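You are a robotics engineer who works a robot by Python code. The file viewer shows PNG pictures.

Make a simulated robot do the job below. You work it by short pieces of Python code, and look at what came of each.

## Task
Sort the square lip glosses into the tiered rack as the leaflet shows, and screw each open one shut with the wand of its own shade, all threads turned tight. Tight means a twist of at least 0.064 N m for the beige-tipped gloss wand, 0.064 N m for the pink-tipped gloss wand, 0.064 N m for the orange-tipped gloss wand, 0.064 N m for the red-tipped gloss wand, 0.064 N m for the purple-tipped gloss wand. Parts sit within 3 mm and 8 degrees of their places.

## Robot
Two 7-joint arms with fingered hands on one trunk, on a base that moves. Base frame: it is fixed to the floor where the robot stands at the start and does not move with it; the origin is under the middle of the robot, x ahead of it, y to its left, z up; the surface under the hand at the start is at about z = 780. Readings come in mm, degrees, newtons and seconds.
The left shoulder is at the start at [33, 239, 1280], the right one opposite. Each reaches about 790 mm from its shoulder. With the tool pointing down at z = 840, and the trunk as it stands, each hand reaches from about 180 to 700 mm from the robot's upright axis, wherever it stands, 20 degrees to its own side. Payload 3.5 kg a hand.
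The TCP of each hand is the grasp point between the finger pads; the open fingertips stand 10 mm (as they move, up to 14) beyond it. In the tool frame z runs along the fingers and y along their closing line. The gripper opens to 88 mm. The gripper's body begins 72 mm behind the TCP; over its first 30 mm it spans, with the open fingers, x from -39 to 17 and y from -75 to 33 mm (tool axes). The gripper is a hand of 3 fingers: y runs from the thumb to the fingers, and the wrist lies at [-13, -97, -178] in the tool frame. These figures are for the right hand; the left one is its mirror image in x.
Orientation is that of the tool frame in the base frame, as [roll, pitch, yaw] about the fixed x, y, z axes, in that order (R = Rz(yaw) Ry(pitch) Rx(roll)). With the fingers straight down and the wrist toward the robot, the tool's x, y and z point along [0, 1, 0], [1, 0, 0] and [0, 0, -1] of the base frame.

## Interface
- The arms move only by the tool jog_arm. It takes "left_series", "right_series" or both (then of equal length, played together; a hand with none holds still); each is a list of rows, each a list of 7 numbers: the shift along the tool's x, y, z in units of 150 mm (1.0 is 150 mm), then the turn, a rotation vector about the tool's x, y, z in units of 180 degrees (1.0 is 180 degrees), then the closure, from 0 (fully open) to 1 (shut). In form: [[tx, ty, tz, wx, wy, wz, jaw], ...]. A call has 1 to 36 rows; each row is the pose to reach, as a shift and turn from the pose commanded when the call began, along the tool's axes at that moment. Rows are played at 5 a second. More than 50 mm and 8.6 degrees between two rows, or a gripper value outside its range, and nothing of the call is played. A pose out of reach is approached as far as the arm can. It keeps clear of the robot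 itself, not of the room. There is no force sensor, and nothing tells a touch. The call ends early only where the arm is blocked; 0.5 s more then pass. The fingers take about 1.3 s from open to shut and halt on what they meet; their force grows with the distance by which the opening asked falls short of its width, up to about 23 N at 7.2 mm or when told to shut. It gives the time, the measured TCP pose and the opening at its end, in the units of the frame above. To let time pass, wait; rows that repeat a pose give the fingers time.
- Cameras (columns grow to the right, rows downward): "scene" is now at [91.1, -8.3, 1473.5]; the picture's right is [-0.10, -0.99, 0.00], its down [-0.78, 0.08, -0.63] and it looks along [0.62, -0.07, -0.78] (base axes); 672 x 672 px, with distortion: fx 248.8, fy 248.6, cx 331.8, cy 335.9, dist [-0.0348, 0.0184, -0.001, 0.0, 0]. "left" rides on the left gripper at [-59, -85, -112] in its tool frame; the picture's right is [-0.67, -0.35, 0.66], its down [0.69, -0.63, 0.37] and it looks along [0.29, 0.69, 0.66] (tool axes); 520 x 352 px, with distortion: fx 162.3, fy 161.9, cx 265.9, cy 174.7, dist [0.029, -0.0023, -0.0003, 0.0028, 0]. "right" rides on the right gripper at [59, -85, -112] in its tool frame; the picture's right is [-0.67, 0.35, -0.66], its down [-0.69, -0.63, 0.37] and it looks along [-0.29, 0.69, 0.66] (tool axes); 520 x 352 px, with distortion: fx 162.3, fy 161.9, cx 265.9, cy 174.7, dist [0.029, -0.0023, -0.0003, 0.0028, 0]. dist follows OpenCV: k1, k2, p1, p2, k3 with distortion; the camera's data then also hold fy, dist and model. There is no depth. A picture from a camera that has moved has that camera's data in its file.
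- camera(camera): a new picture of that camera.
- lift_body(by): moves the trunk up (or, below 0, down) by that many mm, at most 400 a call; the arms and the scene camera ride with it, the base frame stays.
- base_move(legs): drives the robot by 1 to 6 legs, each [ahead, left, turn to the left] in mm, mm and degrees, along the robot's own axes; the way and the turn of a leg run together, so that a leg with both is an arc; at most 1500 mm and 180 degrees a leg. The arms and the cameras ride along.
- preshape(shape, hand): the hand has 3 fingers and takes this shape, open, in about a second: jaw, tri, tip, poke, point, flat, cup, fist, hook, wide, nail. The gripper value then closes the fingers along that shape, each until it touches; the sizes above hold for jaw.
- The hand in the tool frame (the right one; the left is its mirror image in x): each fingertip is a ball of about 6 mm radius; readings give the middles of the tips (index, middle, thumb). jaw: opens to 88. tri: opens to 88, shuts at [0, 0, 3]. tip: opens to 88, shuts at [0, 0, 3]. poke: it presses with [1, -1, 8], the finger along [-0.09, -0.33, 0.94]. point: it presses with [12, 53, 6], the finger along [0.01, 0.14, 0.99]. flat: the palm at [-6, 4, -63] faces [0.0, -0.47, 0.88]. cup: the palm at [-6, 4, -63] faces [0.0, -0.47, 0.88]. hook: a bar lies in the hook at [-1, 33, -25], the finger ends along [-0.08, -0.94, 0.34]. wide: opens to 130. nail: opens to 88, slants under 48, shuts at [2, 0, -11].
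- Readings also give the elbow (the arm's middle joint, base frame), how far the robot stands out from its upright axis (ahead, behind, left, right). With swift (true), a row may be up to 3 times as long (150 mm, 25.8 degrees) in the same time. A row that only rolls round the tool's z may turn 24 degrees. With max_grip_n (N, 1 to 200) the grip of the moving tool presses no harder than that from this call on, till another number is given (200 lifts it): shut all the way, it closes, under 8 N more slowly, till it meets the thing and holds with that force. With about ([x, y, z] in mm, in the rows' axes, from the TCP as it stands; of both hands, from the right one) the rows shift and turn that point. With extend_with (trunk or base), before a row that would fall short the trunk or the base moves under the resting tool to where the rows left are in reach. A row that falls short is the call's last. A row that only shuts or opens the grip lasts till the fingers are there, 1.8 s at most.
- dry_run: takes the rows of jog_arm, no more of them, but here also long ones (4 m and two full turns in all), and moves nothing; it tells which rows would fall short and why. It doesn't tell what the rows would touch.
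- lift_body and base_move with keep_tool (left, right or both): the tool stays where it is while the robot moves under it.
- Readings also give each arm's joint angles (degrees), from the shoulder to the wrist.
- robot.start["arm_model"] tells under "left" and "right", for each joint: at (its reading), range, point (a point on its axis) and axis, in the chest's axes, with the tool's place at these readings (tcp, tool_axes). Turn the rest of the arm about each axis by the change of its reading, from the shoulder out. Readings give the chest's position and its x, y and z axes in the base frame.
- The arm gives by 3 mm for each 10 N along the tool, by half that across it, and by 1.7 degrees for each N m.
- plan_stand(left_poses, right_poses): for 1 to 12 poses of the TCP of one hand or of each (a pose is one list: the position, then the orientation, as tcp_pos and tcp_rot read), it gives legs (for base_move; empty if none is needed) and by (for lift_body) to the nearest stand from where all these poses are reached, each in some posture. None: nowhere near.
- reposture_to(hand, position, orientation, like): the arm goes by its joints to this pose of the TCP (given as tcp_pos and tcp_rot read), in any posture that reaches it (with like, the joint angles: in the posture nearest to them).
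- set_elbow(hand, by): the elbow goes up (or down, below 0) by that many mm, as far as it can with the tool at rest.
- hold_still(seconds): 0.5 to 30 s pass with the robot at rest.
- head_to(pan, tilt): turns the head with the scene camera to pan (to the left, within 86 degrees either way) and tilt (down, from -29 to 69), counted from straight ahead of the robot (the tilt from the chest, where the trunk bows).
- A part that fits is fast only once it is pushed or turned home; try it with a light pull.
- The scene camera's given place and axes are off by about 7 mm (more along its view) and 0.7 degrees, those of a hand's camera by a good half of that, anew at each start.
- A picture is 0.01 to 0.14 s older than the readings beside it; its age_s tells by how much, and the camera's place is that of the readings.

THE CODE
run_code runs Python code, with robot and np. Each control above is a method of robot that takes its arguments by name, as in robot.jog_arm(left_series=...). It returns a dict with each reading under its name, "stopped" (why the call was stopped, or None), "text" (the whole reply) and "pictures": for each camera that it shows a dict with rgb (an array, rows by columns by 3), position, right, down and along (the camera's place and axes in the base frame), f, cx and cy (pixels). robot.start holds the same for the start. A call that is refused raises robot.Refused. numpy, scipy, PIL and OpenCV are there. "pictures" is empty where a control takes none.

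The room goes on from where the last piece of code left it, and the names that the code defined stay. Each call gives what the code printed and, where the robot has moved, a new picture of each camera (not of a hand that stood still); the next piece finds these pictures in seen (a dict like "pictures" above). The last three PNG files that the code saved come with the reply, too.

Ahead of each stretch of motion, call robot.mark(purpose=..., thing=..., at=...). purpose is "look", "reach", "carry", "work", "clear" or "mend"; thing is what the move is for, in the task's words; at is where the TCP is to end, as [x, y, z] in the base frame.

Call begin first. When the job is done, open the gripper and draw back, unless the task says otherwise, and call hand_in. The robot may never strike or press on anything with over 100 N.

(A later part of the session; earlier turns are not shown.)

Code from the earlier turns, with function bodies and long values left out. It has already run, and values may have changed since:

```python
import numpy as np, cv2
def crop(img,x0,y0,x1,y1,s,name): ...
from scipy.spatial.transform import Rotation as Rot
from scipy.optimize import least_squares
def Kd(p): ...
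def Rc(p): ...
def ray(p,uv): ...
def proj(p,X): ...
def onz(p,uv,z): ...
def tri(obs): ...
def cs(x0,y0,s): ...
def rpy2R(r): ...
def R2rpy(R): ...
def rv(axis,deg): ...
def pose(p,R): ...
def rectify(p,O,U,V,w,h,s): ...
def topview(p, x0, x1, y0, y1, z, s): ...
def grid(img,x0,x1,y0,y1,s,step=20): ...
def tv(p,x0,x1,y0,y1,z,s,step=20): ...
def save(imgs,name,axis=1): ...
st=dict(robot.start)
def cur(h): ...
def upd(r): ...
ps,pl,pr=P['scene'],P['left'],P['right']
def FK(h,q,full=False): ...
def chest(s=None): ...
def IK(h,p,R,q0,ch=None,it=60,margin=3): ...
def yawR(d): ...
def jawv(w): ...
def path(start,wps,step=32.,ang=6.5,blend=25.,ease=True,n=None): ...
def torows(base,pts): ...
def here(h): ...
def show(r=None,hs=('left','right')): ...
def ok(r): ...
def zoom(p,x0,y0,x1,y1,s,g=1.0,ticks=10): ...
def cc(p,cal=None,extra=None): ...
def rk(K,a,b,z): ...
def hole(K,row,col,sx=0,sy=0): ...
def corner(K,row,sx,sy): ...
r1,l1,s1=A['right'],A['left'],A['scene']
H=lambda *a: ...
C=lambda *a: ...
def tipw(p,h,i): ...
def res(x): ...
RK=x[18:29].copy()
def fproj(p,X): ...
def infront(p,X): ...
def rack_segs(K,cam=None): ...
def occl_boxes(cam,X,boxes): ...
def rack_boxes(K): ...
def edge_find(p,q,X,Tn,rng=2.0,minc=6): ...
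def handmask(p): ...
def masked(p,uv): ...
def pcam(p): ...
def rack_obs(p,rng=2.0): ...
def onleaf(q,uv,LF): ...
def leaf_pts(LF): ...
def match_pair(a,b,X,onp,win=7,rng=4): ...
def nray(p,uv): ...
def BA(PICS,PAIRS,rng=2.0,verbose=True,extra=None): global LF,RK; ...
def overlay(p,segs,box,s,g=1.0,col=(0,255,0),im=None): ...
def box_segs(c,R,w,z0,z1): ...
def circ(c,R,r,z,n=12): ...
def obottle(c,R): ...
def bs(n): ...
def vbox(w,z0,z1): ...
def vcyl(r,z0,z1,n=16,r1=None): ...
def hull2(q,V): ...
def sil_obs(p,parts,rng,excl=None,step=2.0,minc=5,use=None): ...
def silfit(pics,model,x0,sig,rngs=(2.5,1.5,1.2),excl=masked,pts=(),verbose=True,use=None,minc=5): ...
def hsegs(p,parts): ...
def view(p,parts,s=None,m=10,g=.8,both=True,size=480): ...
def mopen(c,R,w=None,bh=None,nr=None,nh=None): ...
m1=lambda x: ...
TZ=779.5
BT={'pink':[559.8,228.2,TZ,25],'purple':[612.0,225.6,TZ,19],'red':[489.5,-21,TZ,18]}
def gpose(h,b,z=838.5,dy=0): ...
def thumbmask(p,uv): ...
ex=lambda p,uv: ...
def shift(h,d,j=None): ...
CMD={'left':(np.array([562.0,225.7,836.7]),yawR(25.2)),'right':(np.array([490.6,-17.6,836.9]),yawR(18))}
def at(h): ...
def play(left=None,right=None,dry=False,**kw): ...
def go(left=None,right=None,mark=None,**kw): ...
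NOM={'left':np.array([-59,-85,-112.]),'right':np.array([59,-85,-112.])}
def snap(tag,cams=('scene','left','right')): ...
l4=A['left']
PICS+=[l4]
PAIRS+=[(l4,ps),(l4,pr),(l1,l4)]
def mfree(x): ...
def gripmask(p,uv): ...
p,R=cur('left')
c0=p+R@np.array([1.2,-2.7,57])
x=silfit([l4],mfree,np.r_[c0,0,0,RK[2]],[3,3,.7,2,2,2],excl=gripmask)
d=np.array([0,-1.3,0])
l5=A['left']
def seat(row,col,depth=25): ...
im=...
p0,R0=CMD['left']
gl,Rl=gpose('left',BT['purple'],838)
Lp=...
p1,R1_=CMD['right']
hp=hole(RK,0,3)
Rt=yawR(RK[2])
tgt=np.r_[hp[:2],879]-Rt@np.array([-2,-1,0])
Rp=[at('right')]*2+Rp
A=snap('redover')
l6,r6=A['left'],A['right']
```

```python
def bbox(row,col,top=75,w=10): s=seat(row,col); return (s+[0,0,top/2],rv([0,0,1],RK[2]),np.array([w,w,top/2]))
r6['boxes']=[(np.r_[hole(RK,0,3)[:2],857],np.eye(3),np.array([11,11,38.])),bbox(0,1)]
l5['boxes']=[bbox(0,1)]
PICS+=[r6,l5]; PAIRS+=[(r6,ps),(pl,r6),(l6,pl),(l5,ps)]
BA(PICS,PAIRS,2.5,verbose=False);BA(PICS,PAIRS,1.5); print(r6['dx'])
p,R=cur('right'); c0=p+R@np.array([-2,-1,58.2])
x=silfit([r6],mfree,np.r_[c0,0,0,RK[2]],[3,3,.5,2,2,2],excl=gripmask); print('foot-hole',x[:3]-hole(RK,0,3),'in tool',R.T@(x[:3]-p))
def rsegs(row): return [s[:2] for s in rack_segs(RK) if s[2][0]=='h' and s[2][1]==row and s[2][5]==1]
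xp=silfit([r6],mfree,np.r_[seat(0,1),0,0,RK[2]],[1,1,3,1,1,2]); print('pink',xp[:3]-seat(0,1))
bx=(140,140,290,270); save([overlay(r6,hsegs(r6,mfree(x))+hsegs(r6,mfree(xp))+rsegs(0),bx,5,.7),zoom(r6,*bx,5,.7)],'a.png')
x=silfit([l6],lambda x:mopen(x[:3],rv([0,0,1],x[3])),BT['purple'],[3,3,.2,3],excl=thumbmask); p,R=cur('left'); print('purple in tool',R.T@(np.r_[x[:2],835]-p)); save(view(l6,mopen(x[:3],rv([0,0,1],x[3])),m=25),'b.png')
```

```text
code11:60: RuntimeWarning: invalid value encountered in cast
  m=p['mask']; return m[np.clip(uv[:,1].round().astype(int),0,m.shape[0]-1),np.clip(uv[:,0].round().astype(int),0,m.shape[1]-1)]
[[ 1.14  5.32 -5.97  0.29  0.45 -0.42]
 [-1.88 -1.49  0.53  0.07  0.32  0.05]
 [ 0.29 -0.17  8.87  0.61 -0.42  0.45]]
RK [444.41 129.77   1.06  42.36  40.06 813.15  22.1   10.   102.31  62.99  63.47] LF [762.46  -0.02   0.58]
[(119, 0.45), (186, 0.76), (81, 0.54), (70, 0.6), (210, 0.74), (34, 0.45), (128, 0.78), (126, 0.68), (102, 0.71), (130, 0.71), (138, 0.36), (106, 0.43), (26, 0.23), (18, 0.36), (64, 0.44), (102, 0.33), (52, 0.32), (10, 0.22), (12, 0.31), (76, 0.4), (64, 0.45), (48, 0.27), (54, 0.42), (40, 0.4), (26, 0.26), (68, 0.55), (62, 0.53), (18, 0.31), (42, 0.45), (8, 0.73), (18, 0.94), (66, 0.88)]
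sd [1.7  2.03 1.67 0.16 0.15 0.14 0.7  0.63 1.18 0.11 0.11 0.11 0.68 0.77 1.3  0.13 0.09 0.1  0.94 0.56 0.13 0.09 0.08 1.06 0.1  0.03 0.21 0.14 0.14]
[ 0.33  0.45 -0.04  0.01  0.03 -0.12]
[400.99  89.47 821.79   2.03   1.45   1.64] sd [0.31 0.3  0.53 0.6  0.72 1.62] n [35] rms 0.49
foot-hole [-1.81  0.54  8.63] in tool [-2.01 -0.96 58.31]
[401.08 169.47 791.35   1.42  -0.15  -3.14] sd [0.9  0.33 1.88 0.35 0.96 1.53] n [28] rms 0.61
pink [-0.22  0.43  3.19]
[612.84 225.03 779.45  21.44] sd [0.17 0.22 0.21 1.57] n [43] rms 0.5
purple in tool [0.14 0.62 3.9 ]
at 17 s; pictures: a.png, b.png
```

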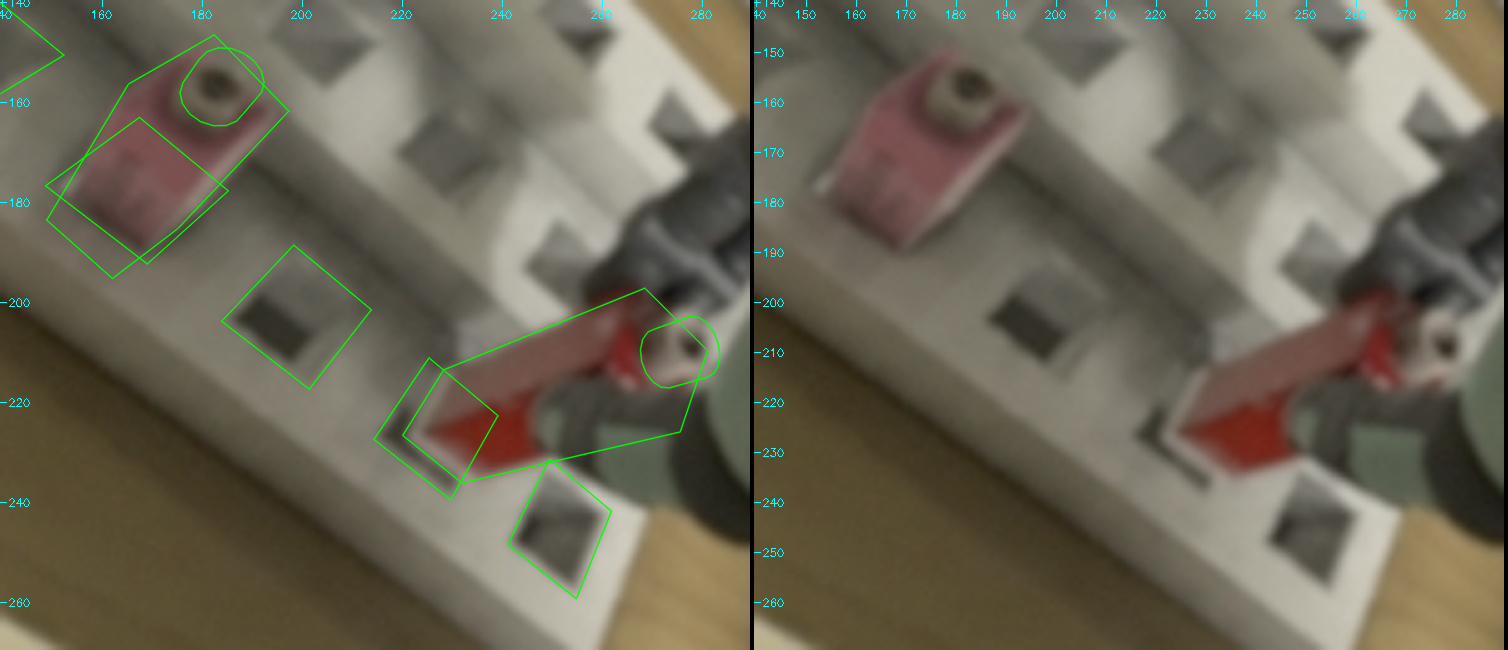

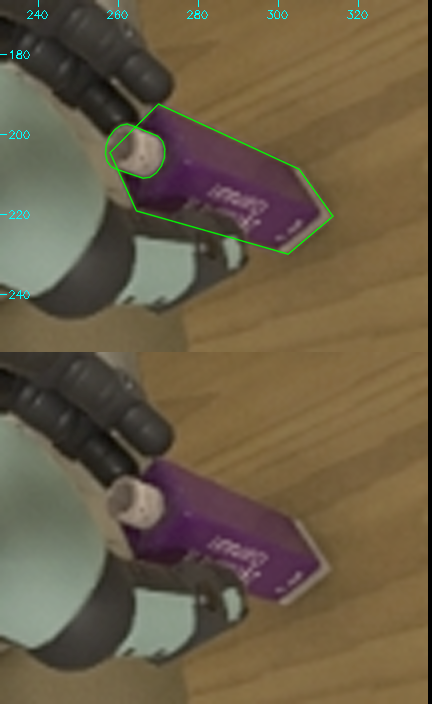

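```python
p1,R1_=CMD['right']; d=np.array([1.3,-0.4,0])
Rp=[(p1+d+[0,0,-z],R1_,1) for z in(2,6,12,20,27,31.5,33)]
p0,R0=CMD['left']; p0=p0+R0@np.array([-0.6,0,0])
Lp=[(p0,R0,jawv(24))]+[(p0,R0,1)]*6
r=go(Lp,Rp,mark=('carry','open red gloss (right hand); left hand closes on the open purple gloss',Rp[-1][0])); A=snap('redin'); l7,r7=A['left'],A['right']; print(st['left_fingertips'],st['right_fingertips'])
bx=(140,130,290,270); save([overlay(r7,hsegs(r7,mopen(seat(0,3),rv([0,0,1],1)))+rsegs(0),bx,5,.7),zoom(r7,*bx,5,.7)],'a.png')
```

```text
left [612.5 224.4 839. ] err [-0.99  0.7   1.  ] [-0.22  0.03 -0.  ] w 12.1 t 18.6
right [403.9  90.2 848.3] err [-0.99 -0.25  2.3 ] [0.1  0.1  0.15] w 14.0 t 18.6
[[-4.8, 11.9, 2.6], [10.5, 10.8, 3.7], [-0.4, -14.2, 2.3]] [[5.4, 11.0, 3.0], [-10.8, 11.7, 3.0], [0.5, -14.0, 2.0]]
at 19 s; pictures: scene, right, left, a.png
```

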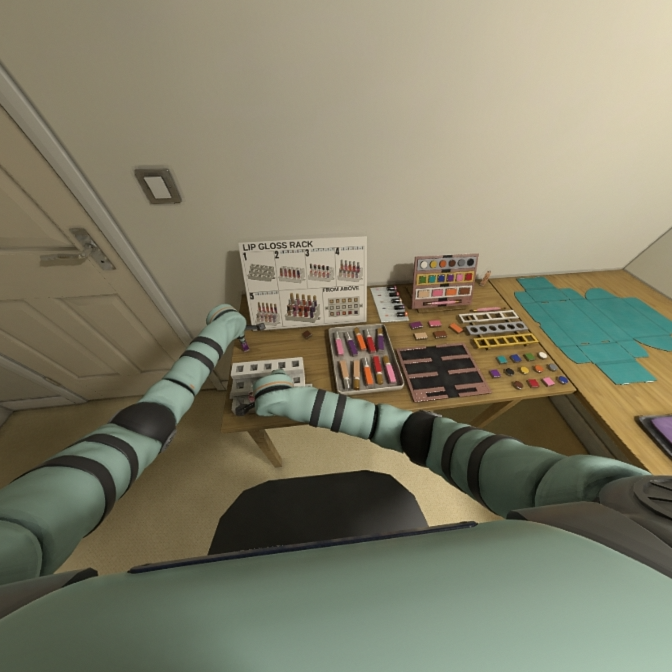

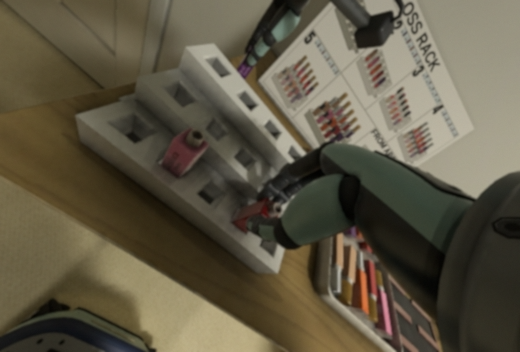

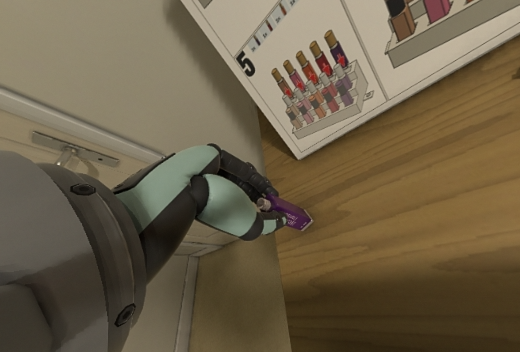

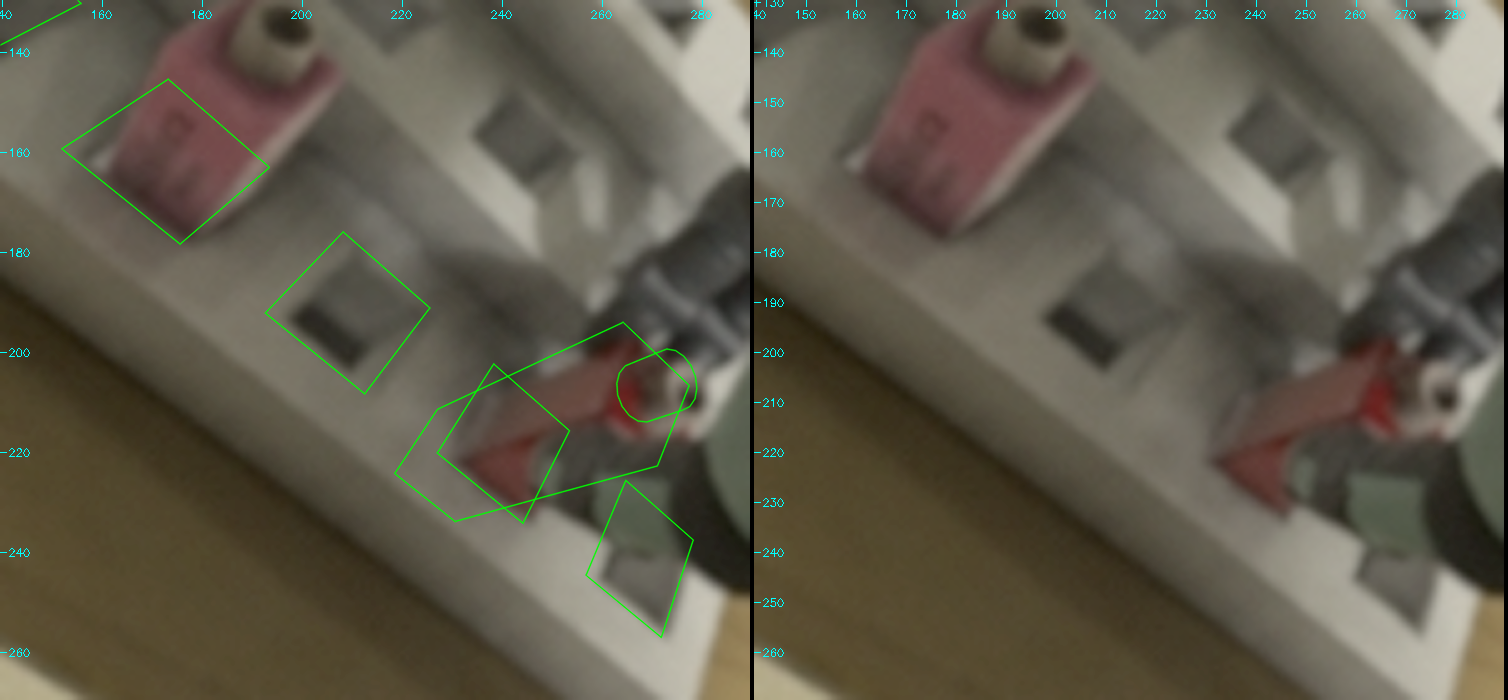

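```python
p1,R1_=CMD['right']
go(right=[(p1,R1_,jawv(27))],mark=('clear','open red gloss'))
Rp=path(at('right'),[(p1+[0,0,70],R1_,jawv(29)),(np.array([470,-200,975]),yawR(0),jawv(40)),(np.array([560,-400,1010]),yawR(0),jawv(40))],step=38,blend=40)
p0,R0=CMD['left']; hp=hole(RK,0,4); Rt=yawR(RK[2]); tgt=np.r_[hp[:2],880]-Rt@np.array([1.8,-1.2,0])
Lp=path(at('left'),[(p0+[0,0,104],R0,1),(np.r_[tgt[:2]+[15,5],940],Rt,1),(tgt+[0,0,15],Rt,1)],blend=22,n=len(Rp))+[(tgt+[0,0,5],Rt,1),(tgt,Rt,1)]
Lp=[at('left')]*1+Lp
for a,b in zip(Lp,Rp): print(a[0].round(),b[0].round())
r=go(Lp,Rp,mark=('carry','open purple gloss (left hand)',tgt)); A=snap('purpleover'); l8,r8,s8=A['left'],A['right'],A['scene']; print(st['left_fingertips'],st['right_fingertips'])
```

```text
right [403.9  90.1 848.4] err [-0.99 -0.35  2.4 ] [0.1  0.1  0.15] w 24.6 t 19.7
[613. 224. 838.] [405.  90. 850.]
[613. 224. 841.] [405.  90. 863.]
[613. 224. 850.] [405.  90. 884.]
[613. 224. 864.] [407.  83. 907.]
[613. 224. 885.] [412.  59. 922.]
[613. 224. 909.] [420.  25. 929.]
[612. 222. 931.] [427.  -9. 936.]
[601. 213. 941.] [435. -43. 943.]
[583. 197. 942.] [442. -77. 950.]
[565. 181. 942.] [ 450. -111.  957.]
[547. 165. 941.] [ 458. -145.  964.]
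[529. 148. 941.] [ 466. -178.  971.]
[510. 132. 941.] [ 476. -211.  977.]
[492. 116. 941.] [ 490. -244.  983.]
[474. 100. 941.] [ 504. -276.  988.]
[455.  84. 940.] [ 518. -307.  994.]
[437.  67. 940.] [ 533. -339.  999.]
[422.  55. 934.] [ 545. -366. 1004.]
[413.  50. 920.] [ 553. -385. 1007.]
[408.  48. 906.] [ 558. -396. 1009.]
[406.  47. 898.] [ 560. -400. 1010.]
left [405.6  45.6 880.4] err [ 0.83 -1.49  0.4 ] [ 0.21 -0.3   0.14] w 11.7 t 25.5
right [ 557.  -401.5 1008.5] err [-3.  -1.5 -1.5] [ 0.2 -0.2 -0.1] w 38.9 t 25.5
[[-4.7, 10.8, 2.6], [10.5, 10.8, 3.7], [0.6, -14.0, 3.0]] [[5.0, 26.0, 3.7], [-9.0, 26.3, 3.7], [0.3, -26.6, 2.3]]
at 26 s; pictures: scene, right, left
```

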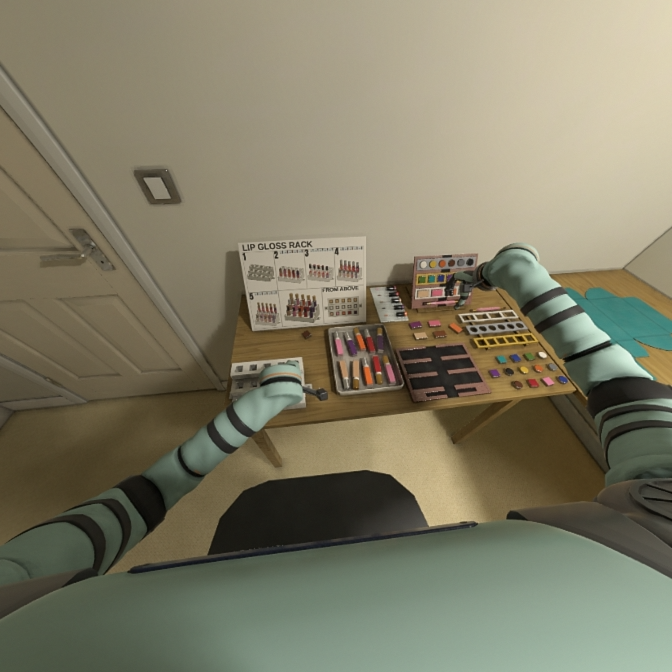

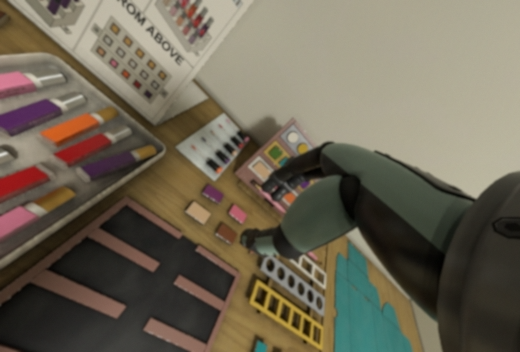

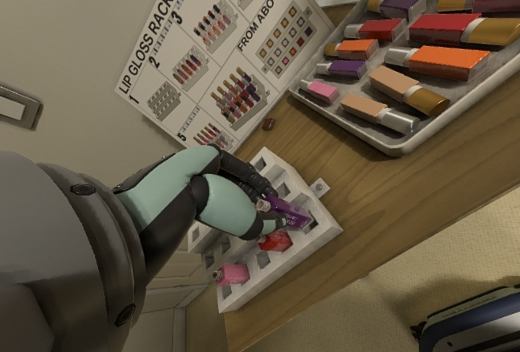

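```python
import warnings; warnings.filterwarnings('ignore')
def localize(p,rngs=(2.5,1.5),verbose=True):
    """refine this picture's own pose against the rack"""
    p['dx']=np.zeros(6); SG=rack_segs(RK); Aa=np.array([s[0] for s in SG]);Bb=np.array([s[1] for s in SG])
    for rng in rngs:
        idx,tt,uv,n=rack_obs(p,rng); X=Aa[idx]+(Bb-Aa)[idx]*tt[:,None]
        f=lambda d:np.r_[((fproj(cc(p,extra=d),X)-uv)*n).sum(1)/.6,d/p['sig']]
        sol=least_squares(f,p['dx'],loss='soft_l1'); p['dx']=sol.x
    if verbose: print('loc',p['cam'],p['dx'],len(idx),round(float(np.sqrt(np.mean(sol.fun**2))),2))
l8['boxes']=[(np.r_[hole(RK,0,4)[:2],857],np.eye(3),np.array([11,11,38.])),bbox(0,1),bbox(0,3)]
localize(l8)
p,R=cur('left'); c0=p+R@np.array([2,-1.5,59.2])
x=silfit([l8],mfree,np.r_[c0,0,0,RK[2]],[3,3,.5,2,2,2],excl=gripmask); print('foot-hole',x[:3]-hole(RK,0,4),'in tool',R.T@(x[:3]-p))
bx=(200,140,350,310); save([overlay(l8,hsegs(l8,mfree(x))+rsegs(0),bx,5,.7),zoom(l8,*bx,5,.7)],'a.png')
save(zoom(l8,290,0,520,165,6,.8,20),'b.png'); save(zoom(r8,100,60,330,260,6,.8,20),'c.png')
```

```text
loc left [-0.02  0.46 -0.21 -0.05  0.   -0.01] 51 0.5
[406.02  48.86 821.19   0.46  -1.81   0.04] sd [0.55 0.38 0.5  0.55 0.51 2.4 ] n [21] rms 0.79
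foot-hole [ 2.48 -0.01  8.03] in tool [ 3.05  0.17 59.22]
at 26 s; pictures: a.png, b.png, c.png
```

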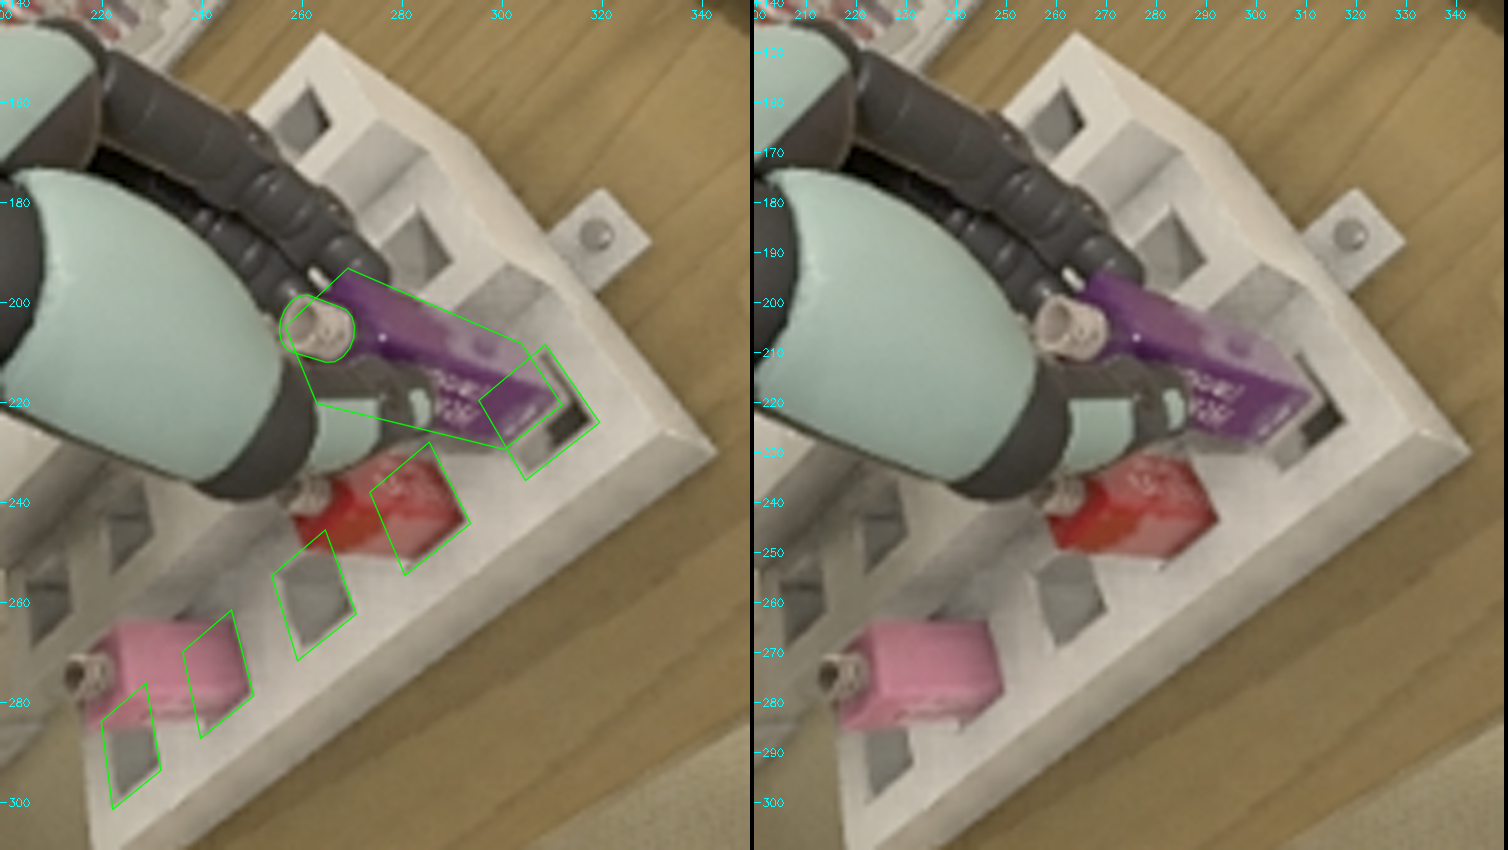

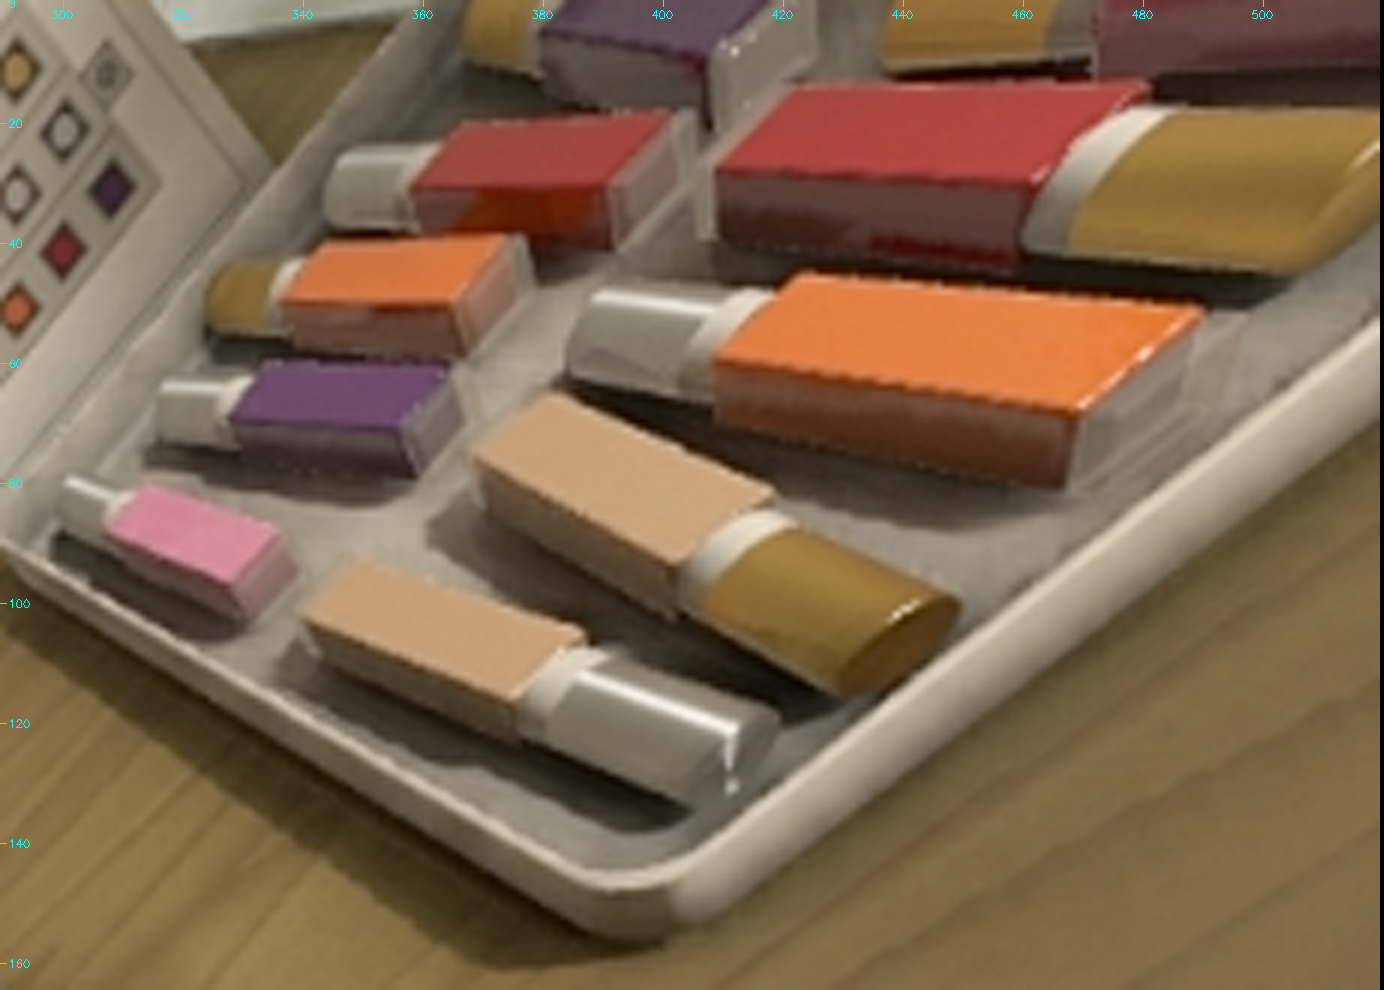

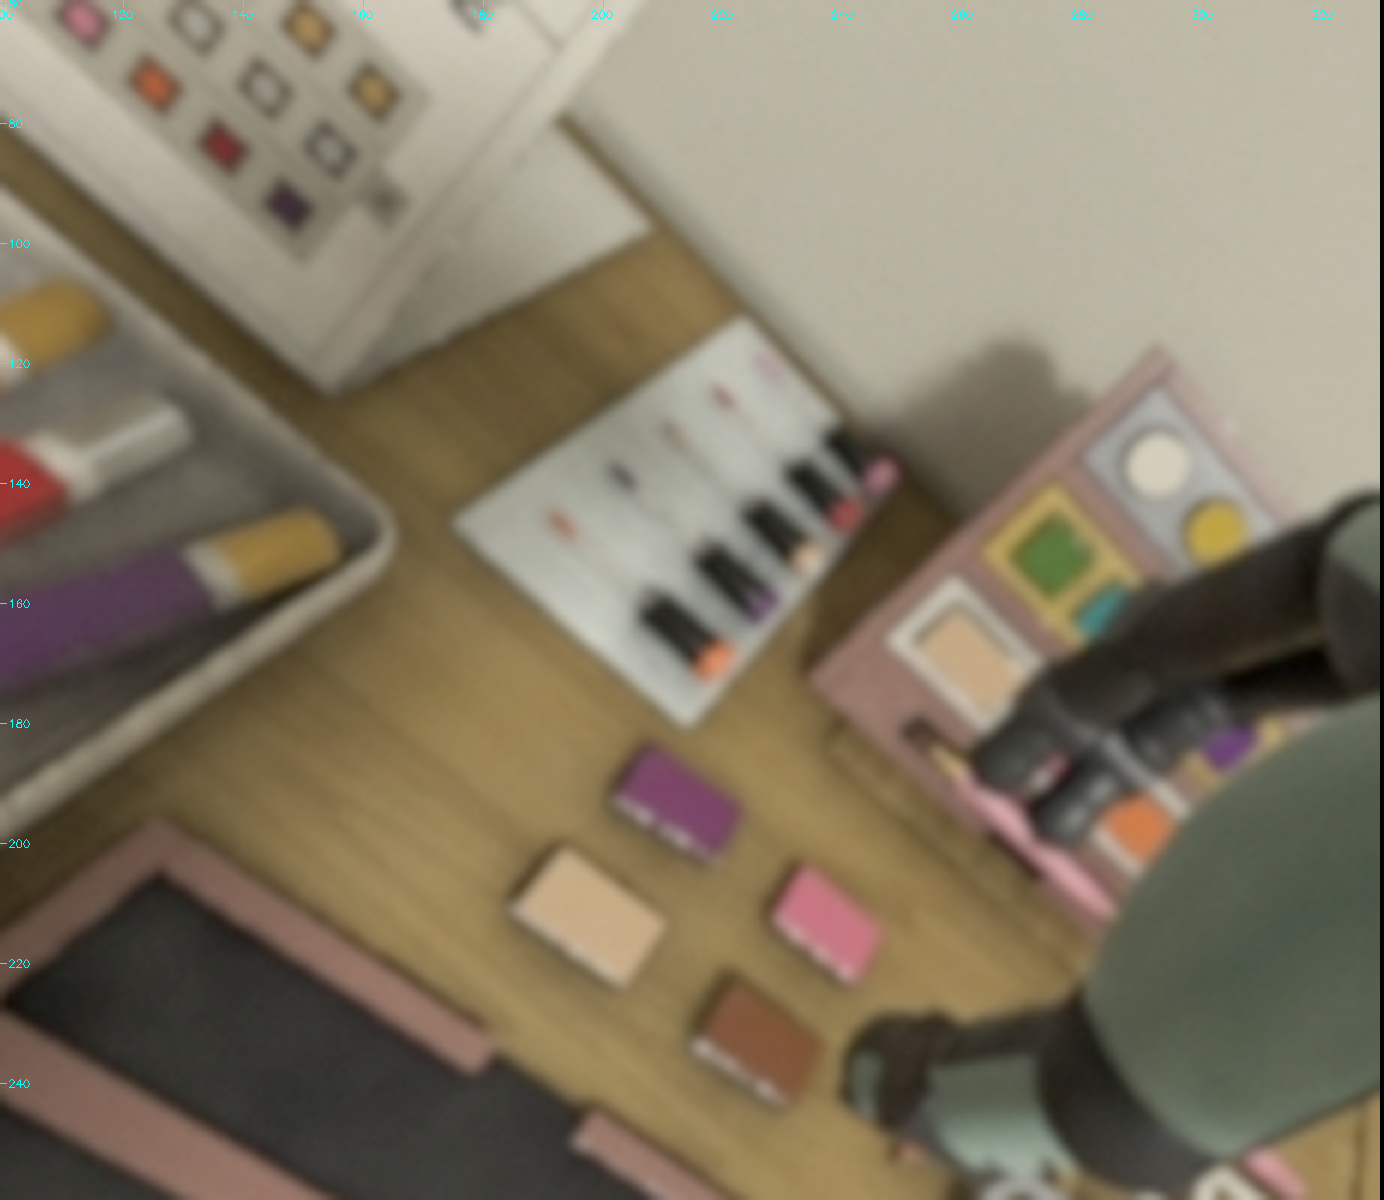

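```python
p0,R0=CMD['left']; d=np.array([-2.2,0,0])
Lp=[(p0+d+[0,0,-z],R0,1) for z in(1.5,5,11,19,26,30.5,32)]
r=go(left=Lp,mark=('carry','open purple gloss')); A=snap('purplein',('left',)); l9=A['left']; print(st['left_fingertips'])
l9['boxes']=[bbox(0,4),bbox(0,1),bbox(0,3)]; localize(l9)
bx=(200,140,350,310); save([overlay(l9,hsegs(l9,mopen(seat(0,4),rv([0,0,1],1)))+rsegs(0),bx,5,.7),zoom(l9,*bx,5,.7)],'a.png')
save([zoom(l4,420,260,520,352,5,.5),zoom(l8,390,260,520,352,5,.5)],'b.png'); save([zoom(r6,0,280,170,352,5,.5),zoom(pr,0,250,100,352,5,.5)],'c.png')
```

```text
left [403.6  48.  848.1] err [1.03 0.91 0.1 ] [ 0.31 -0.39  0.14] w 12.6 t 27.3
[[-4.7, 10.8, 2.6], [9.3, 10.1, 4.5], [0.6, -14.0, 3.0]]
loc left [-0.75  0.31  0.07 -0.01 -0.04  0.  ] 48 0.57
at 27 s; pictures: scene, left, a.png, b.png, c.png
```

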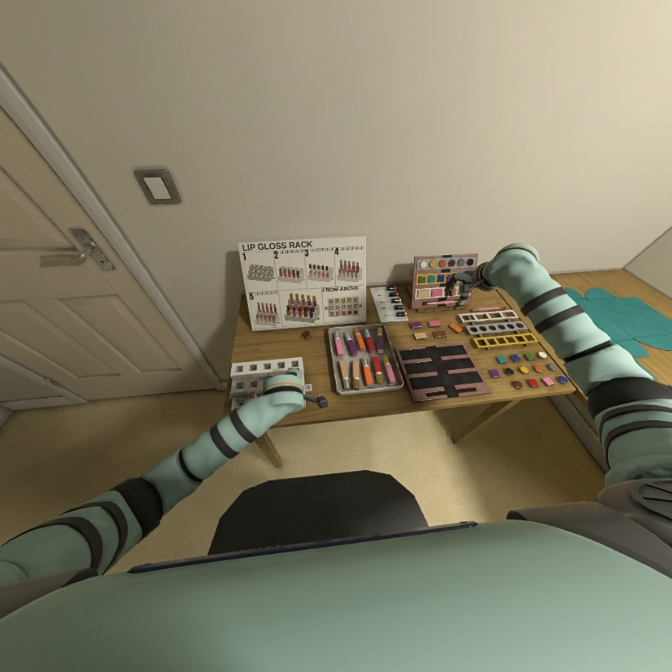

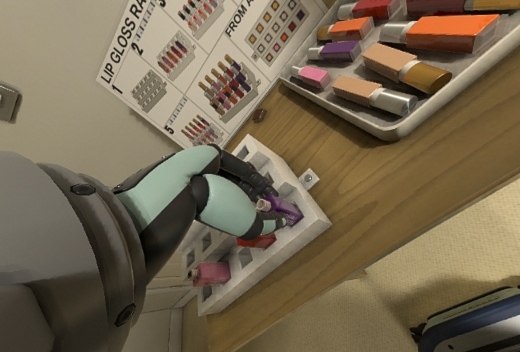

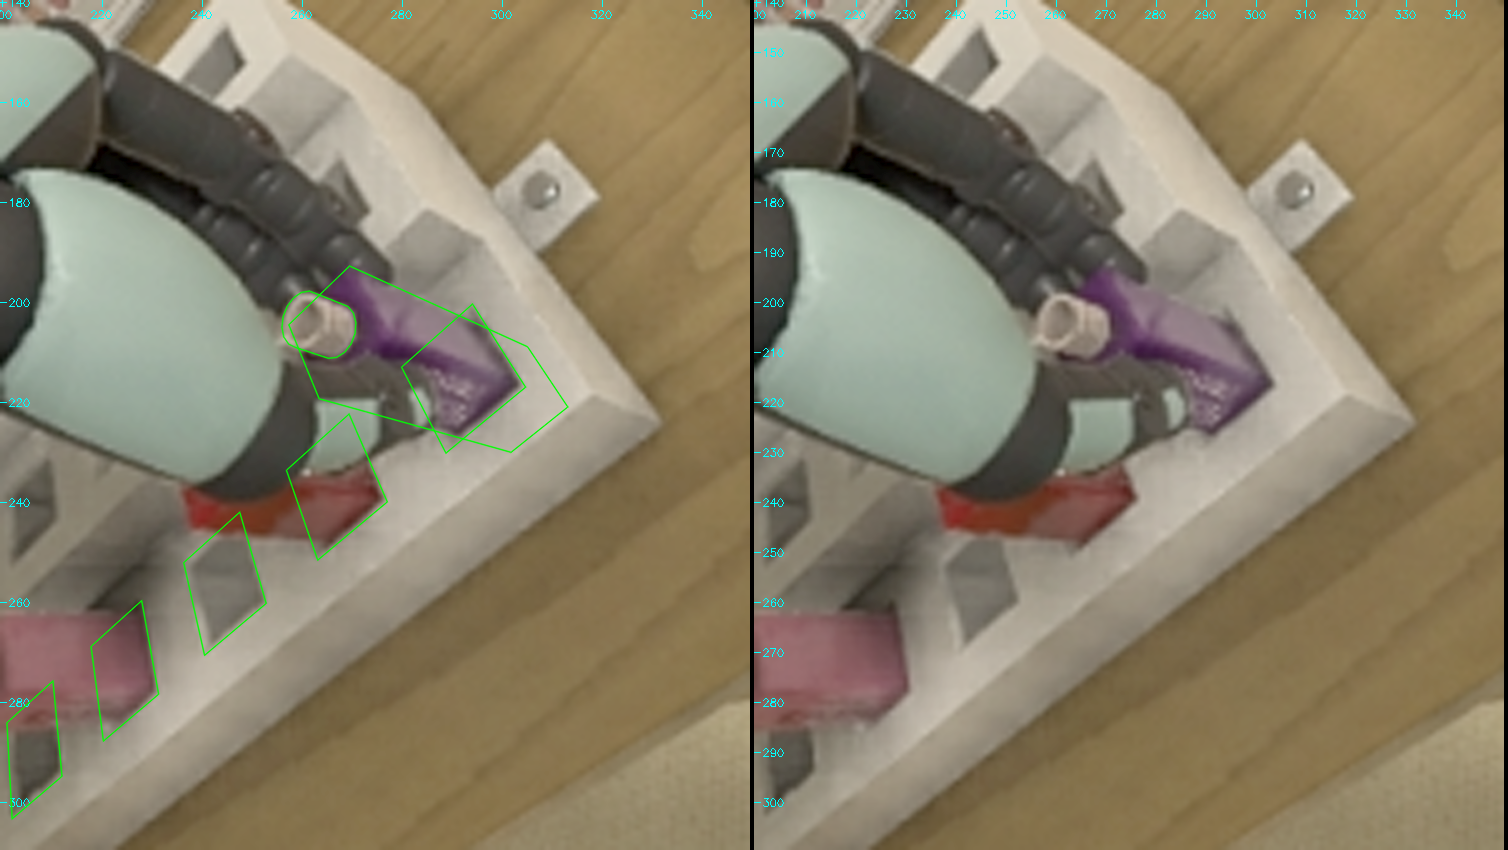

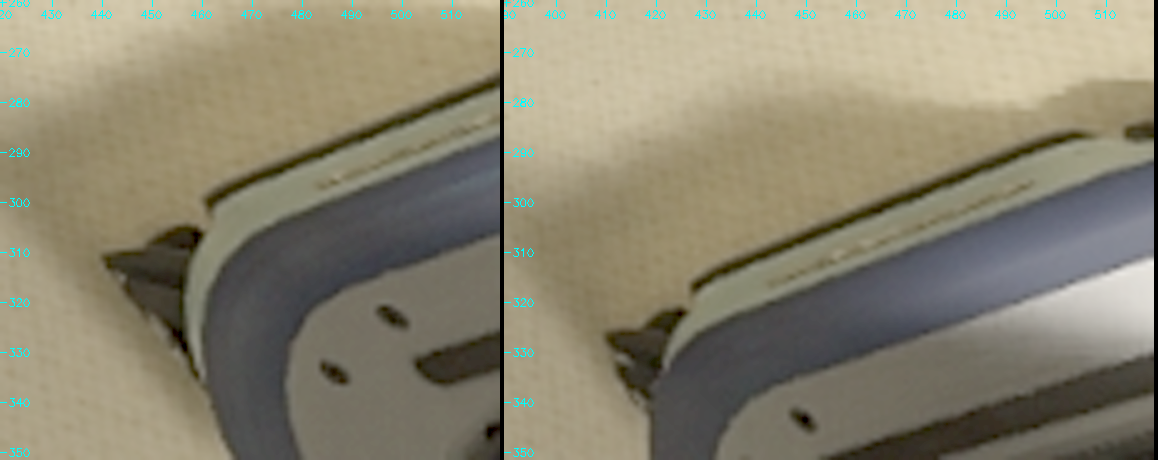

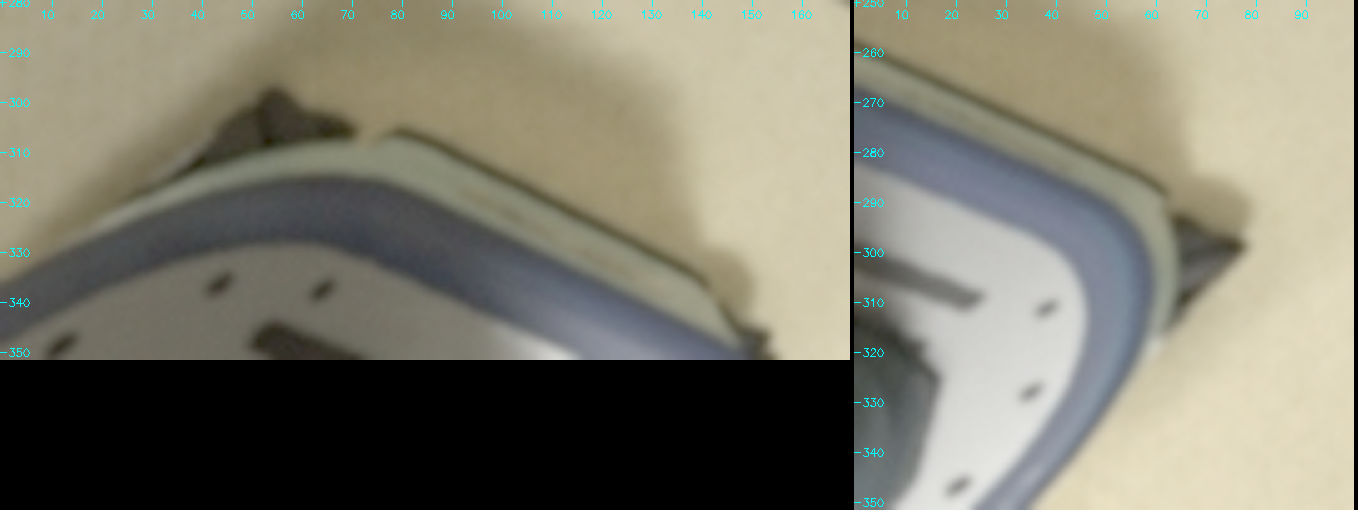

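```python
p0,R0=CMD['left']
Lp=[(p0,R0,jawv(27))]+path((p0,R0,jawv(27)),[(p0+[0,0,70],R0,jawv(30)),(np.array([380,130,1010]),yawR(0),jawv(40))],blend=30)
r=go(left=Lp,mark=('clear','open purple gloss')); A=snap('clear1'); l10=A['left']
f=lambda x0,u,v,y0=260:np.array([x0+(u+.5)/5-.5,y0+(v+.5)/5-.5])
print('bumper L',*tri([(pcam(l4),f(420,207,203)),(pcam(l8),f(390,694-504,287)),(pcam(r6),f(0,398,128,280))]))
print('wheel L',*tri([(pcam(l4),f(420,103,260)),(pcam(l8),f(390,606-504,335)),(pcam(r6),f(0,275,90,280))]))
print('screw',*tri([(pcam(l4),f(420,393,317)),(pcam(l8),f(390,803-504,419)),(pcam(r6),f(0,322,289,280))]))
print('bumper R',*tri([(pcam(l8),f(390,1085-504,133)),(pcam(pr),f(0,1168-854,192,250)),(pcam(r6),f(0,703,282,280))]))
print('legs',onz(pcam(s8),[[280,465],[456,442]],0))
save([tv(pcam(s8),-100,1000,-1500,700,0,.6,100)],'a.png')
save([tv(pcam(s8),0,300,-250,250,1100,1.5,50)],'b.png')
```

```text
left [ 380.6  128.6 1009.8] err [ 0.6 -1.4 -0.2] [-0.2 -0.3  0. ] w 39.3 t 30.6
bumper L [223.36 117.99  60.66] [array([-0.8, -0.5]), array([-0.2, -0.3]), array([-0.7,  0.9])]
wheel L [216.44 189.24  53.98] [array([ 0.1, -0.8]), array([0. , 0.2]), array([-0.8,  0.1])]
screw [188.76  94.18 233.53] [array([-1.1, -0.6]), array([ 0.1, -0. ]), array([-0.4,  0.8])]
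bumper R [ 223.43 -114.73   54.57] [array([-1.6, -0.2]), array([0.1, 0.3]), array([0.1, 0.5])]
legs [[ 403.31  218.67    0.  ]
 [ 422.38 -783.41    0.  ]]
at 31 s; pictures: scene, left, a.png, b.png
```

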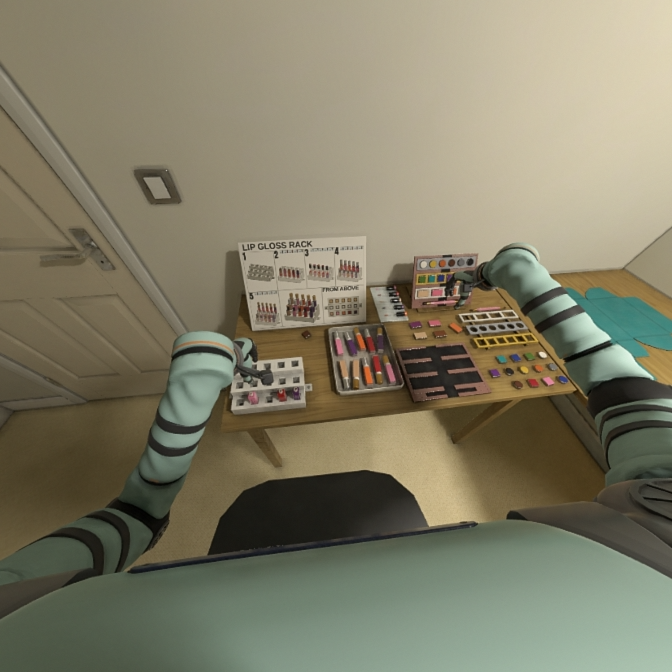

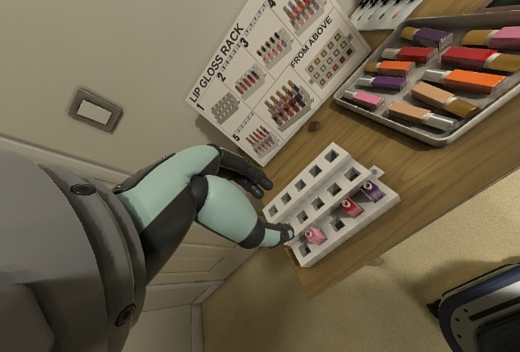

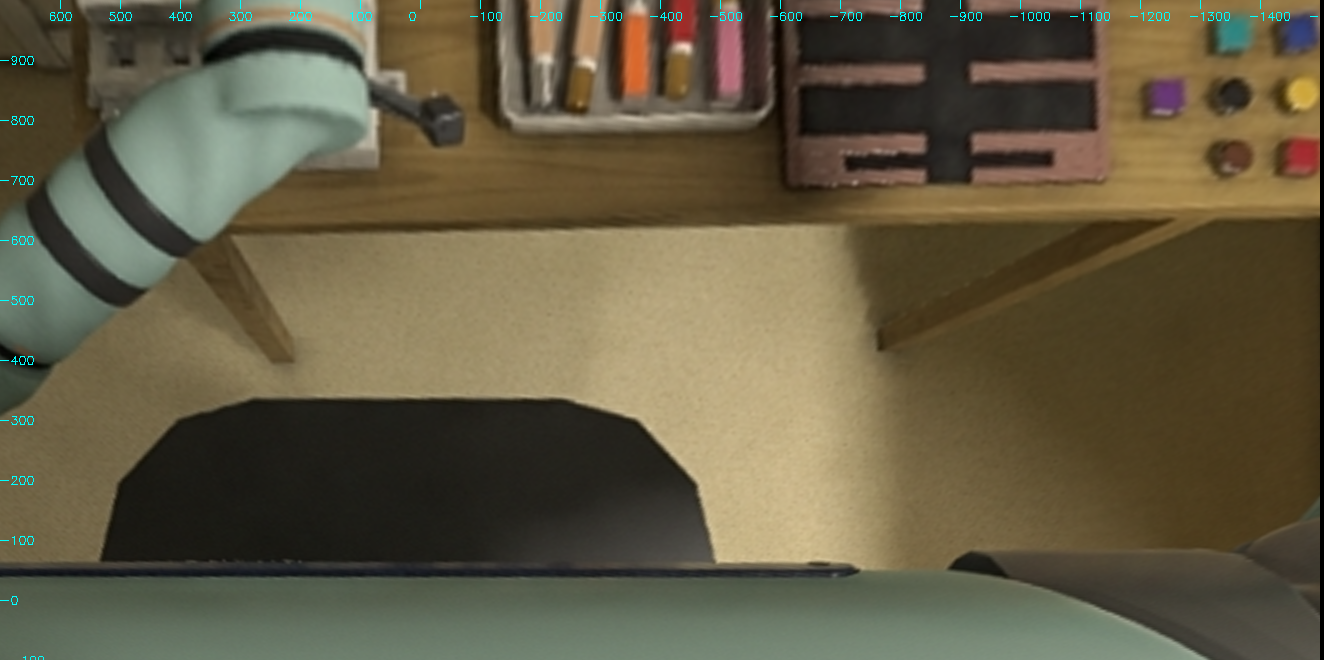

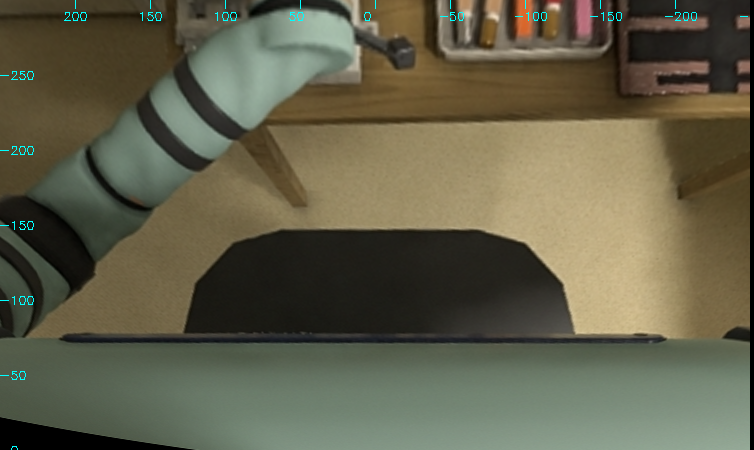

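```python
def fakecam(h,p,R):
    src=l10 if h=='left' else r8; s=src['st']; R0=rpy2R(s[h+'_tcp_rot']); q=dict(src); q['position']=np.array(p)+R@NOM[h]
    for k in('right','down','along'): q[k]=R@R0.T@src[k]
    return q
T=np.array([[175,0,935],[175,0,780],[175,0,600],[120,0,1100],[0,0,780],[0,180,935],[140,-135,935]])
for p,R in(([400,230,1010],yawR(-90)),([420,230,1030],yawR(-110)),([400,230,1010],rv([0,1,0],15)@yawR(-90))):
    print(p,fproj(fakecam('left',p,R),T).round().tolist(),IK('left',p,R,st['left_joint angles'])[:2])
save(zoom(s1,460,255,500,295,20,.8),'a.png')
print(onz(pcam(s1),[[481,284.5]],TZ),onz(pcam(s1),[[488.5,270.5]],TZ+74))
print('palette',*tri([(pcam(s1),[414,256.2]),(pcam(r8),cs(100,60,6)(1160,343))]),*tri([(pcam(s1),[411,308]),(pcam(r8),cs(100,60,6)(808,680))]))
print('paper',*tri([(pcam(s1),[380.7,321.3]),(pcam(r8),cs(100,60,6)(450,523))]),*tri([(pcam(s1),[408.4,319.8]),(pcam(r8),cs(100,60,6)(688,730))]),*tri([(pcam(s1),[370.3,287.3]),(pcam(r8),cs(100,60,6)(745,315))]))
print('table back edge',onz(pcam(r8),[cs(100,60,6)(565,115),cs(100,60,6)(960,515)],TZ),'front',onz(pcam(l8),[[227,340],[400,241],[515,182]],TZ))
```

```text
[400, 230, 1010] [[337.0, 37.0], [360.0, 97.0], [376.0, 136.0], [323.0, -178.0], [435.0, 24.0], [708.0, -185.0], [311.0, 20.0]] (array([  25.2 ,   41.92,   -9.29,  104.46,  122.44, -118.11,  -14.65]), np.float64(0.04620617039231559))
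[420, 230, 1030] [[294.0, 75.0], [323.0, 116.0], [344.0, 145.0], [256.0, -39.0], [356.0, 61.0], [453.0, -57.0], [268.0, 69.0]] (array([  36.78,   43.19,  -16.42,   92.69,  138.57, -130.77,  -23.78]), np.float64(0.019703537368094378))
[400, 230, 1010] [[336.0, 75.0], [344.0, 130.0], [350.0, 167.0], [356.0, -83.0], [405.0, 89.0], [583.0, 2.0], [314.0, 56.0]] (array([  32.52,   41.33,  -14.3 ,   92.11,  136.13, -129.22,   -3.35]), np.float64(0.005201051736277694))
[[ 876.26 -765.24  779.5 ]] [[ 877.48 -762.09  853.5 ]]
palette [ 847.44 -397.55  959.36] [array([ 0.2, -0.2]), array([-0.4,  0.1])] [ 747.4  -399.85  789.78] [array([0.1, 0.1]), array([ 0.1, -0.2])]
paper [ 693.1  -266.12  784.16] [array([0.1, 0.2]), array([ 0.1, -0.3])] [ 696.13 -376.51  779.03] [array([0.1, 0.1]), array([ 0.1, -0.2])] [ 887.71 -264.71  788.83] [array([ 0. , -0.3]), array([-0.3,  0.3])]
table back edge [[ 906.52 -145.46  779.5 ]
 [ 917.5  -411.96  779.5 ]] front [[354.26 263.26 779.5 ]
 [348.46  -9.74 779.5 ]
 [345.5  -98.78 779.5 ]]
at 31 s; pictures: a.png
```

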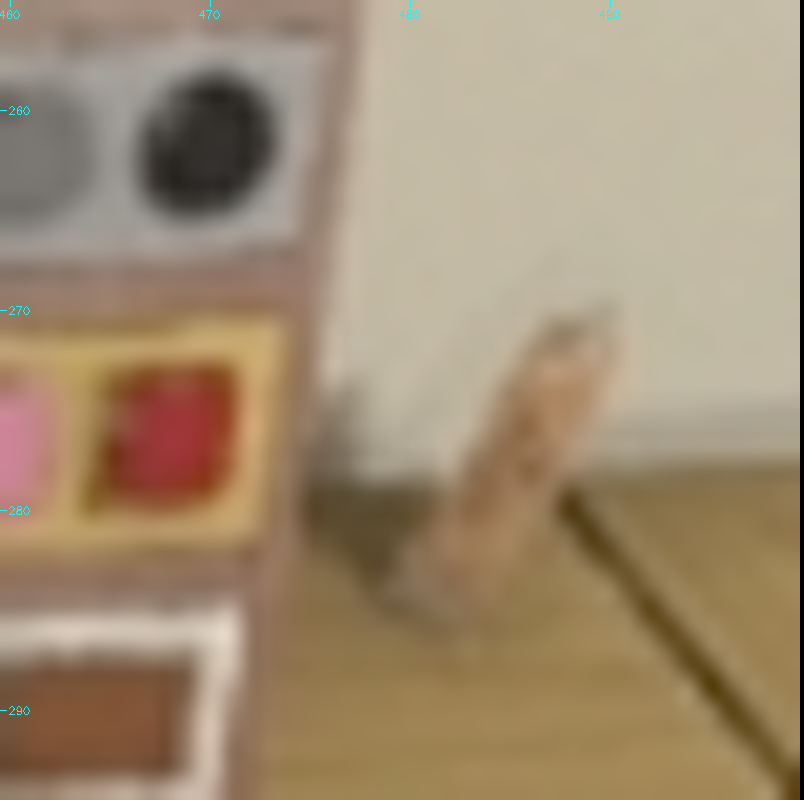

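```python
Lp=path(at('left'),[(np.array([410,230,1030]),rv([0,1,0],8)@yawR(-100),jawv(40))],ang=7)
r=go(left=Lp,mark=('look','my own trunk and the table edge, before driving close')); A=snap('trunk'); l11=A['left']; show()
save(zoom(l11,200,0,520,260,4,.7,20),'a.png')
```

```text
left [ 409.6  228.7 1030.4] err [-0.4 -1.3  0.4] [ 0.36 -0.24  0.24] w 39.4 t 34.9
left [409.6, 228.7, 1030.4] [179.0, 7.7, -9.8] w 39.4 q [34.9, 41.8, -13.4, 94.0, 140.1, -133.3, -9.1] el [206.4, 415.5, 1105.3]
right [557.2, -399.4, 1011.2] [179.8, -0.1, 89.9] w 38.9 q [31.6, 54.0, -15.3, 86.3, 71.3, -79.6, 39.1] el [178.3, -464.0, 1136.7]
t 34.9 chest [-17.6, -0.2, 1274.8] base [-2.4, 0.2, -0.1] stopped None
at 35 s; pictures: scene, left, a.png
```

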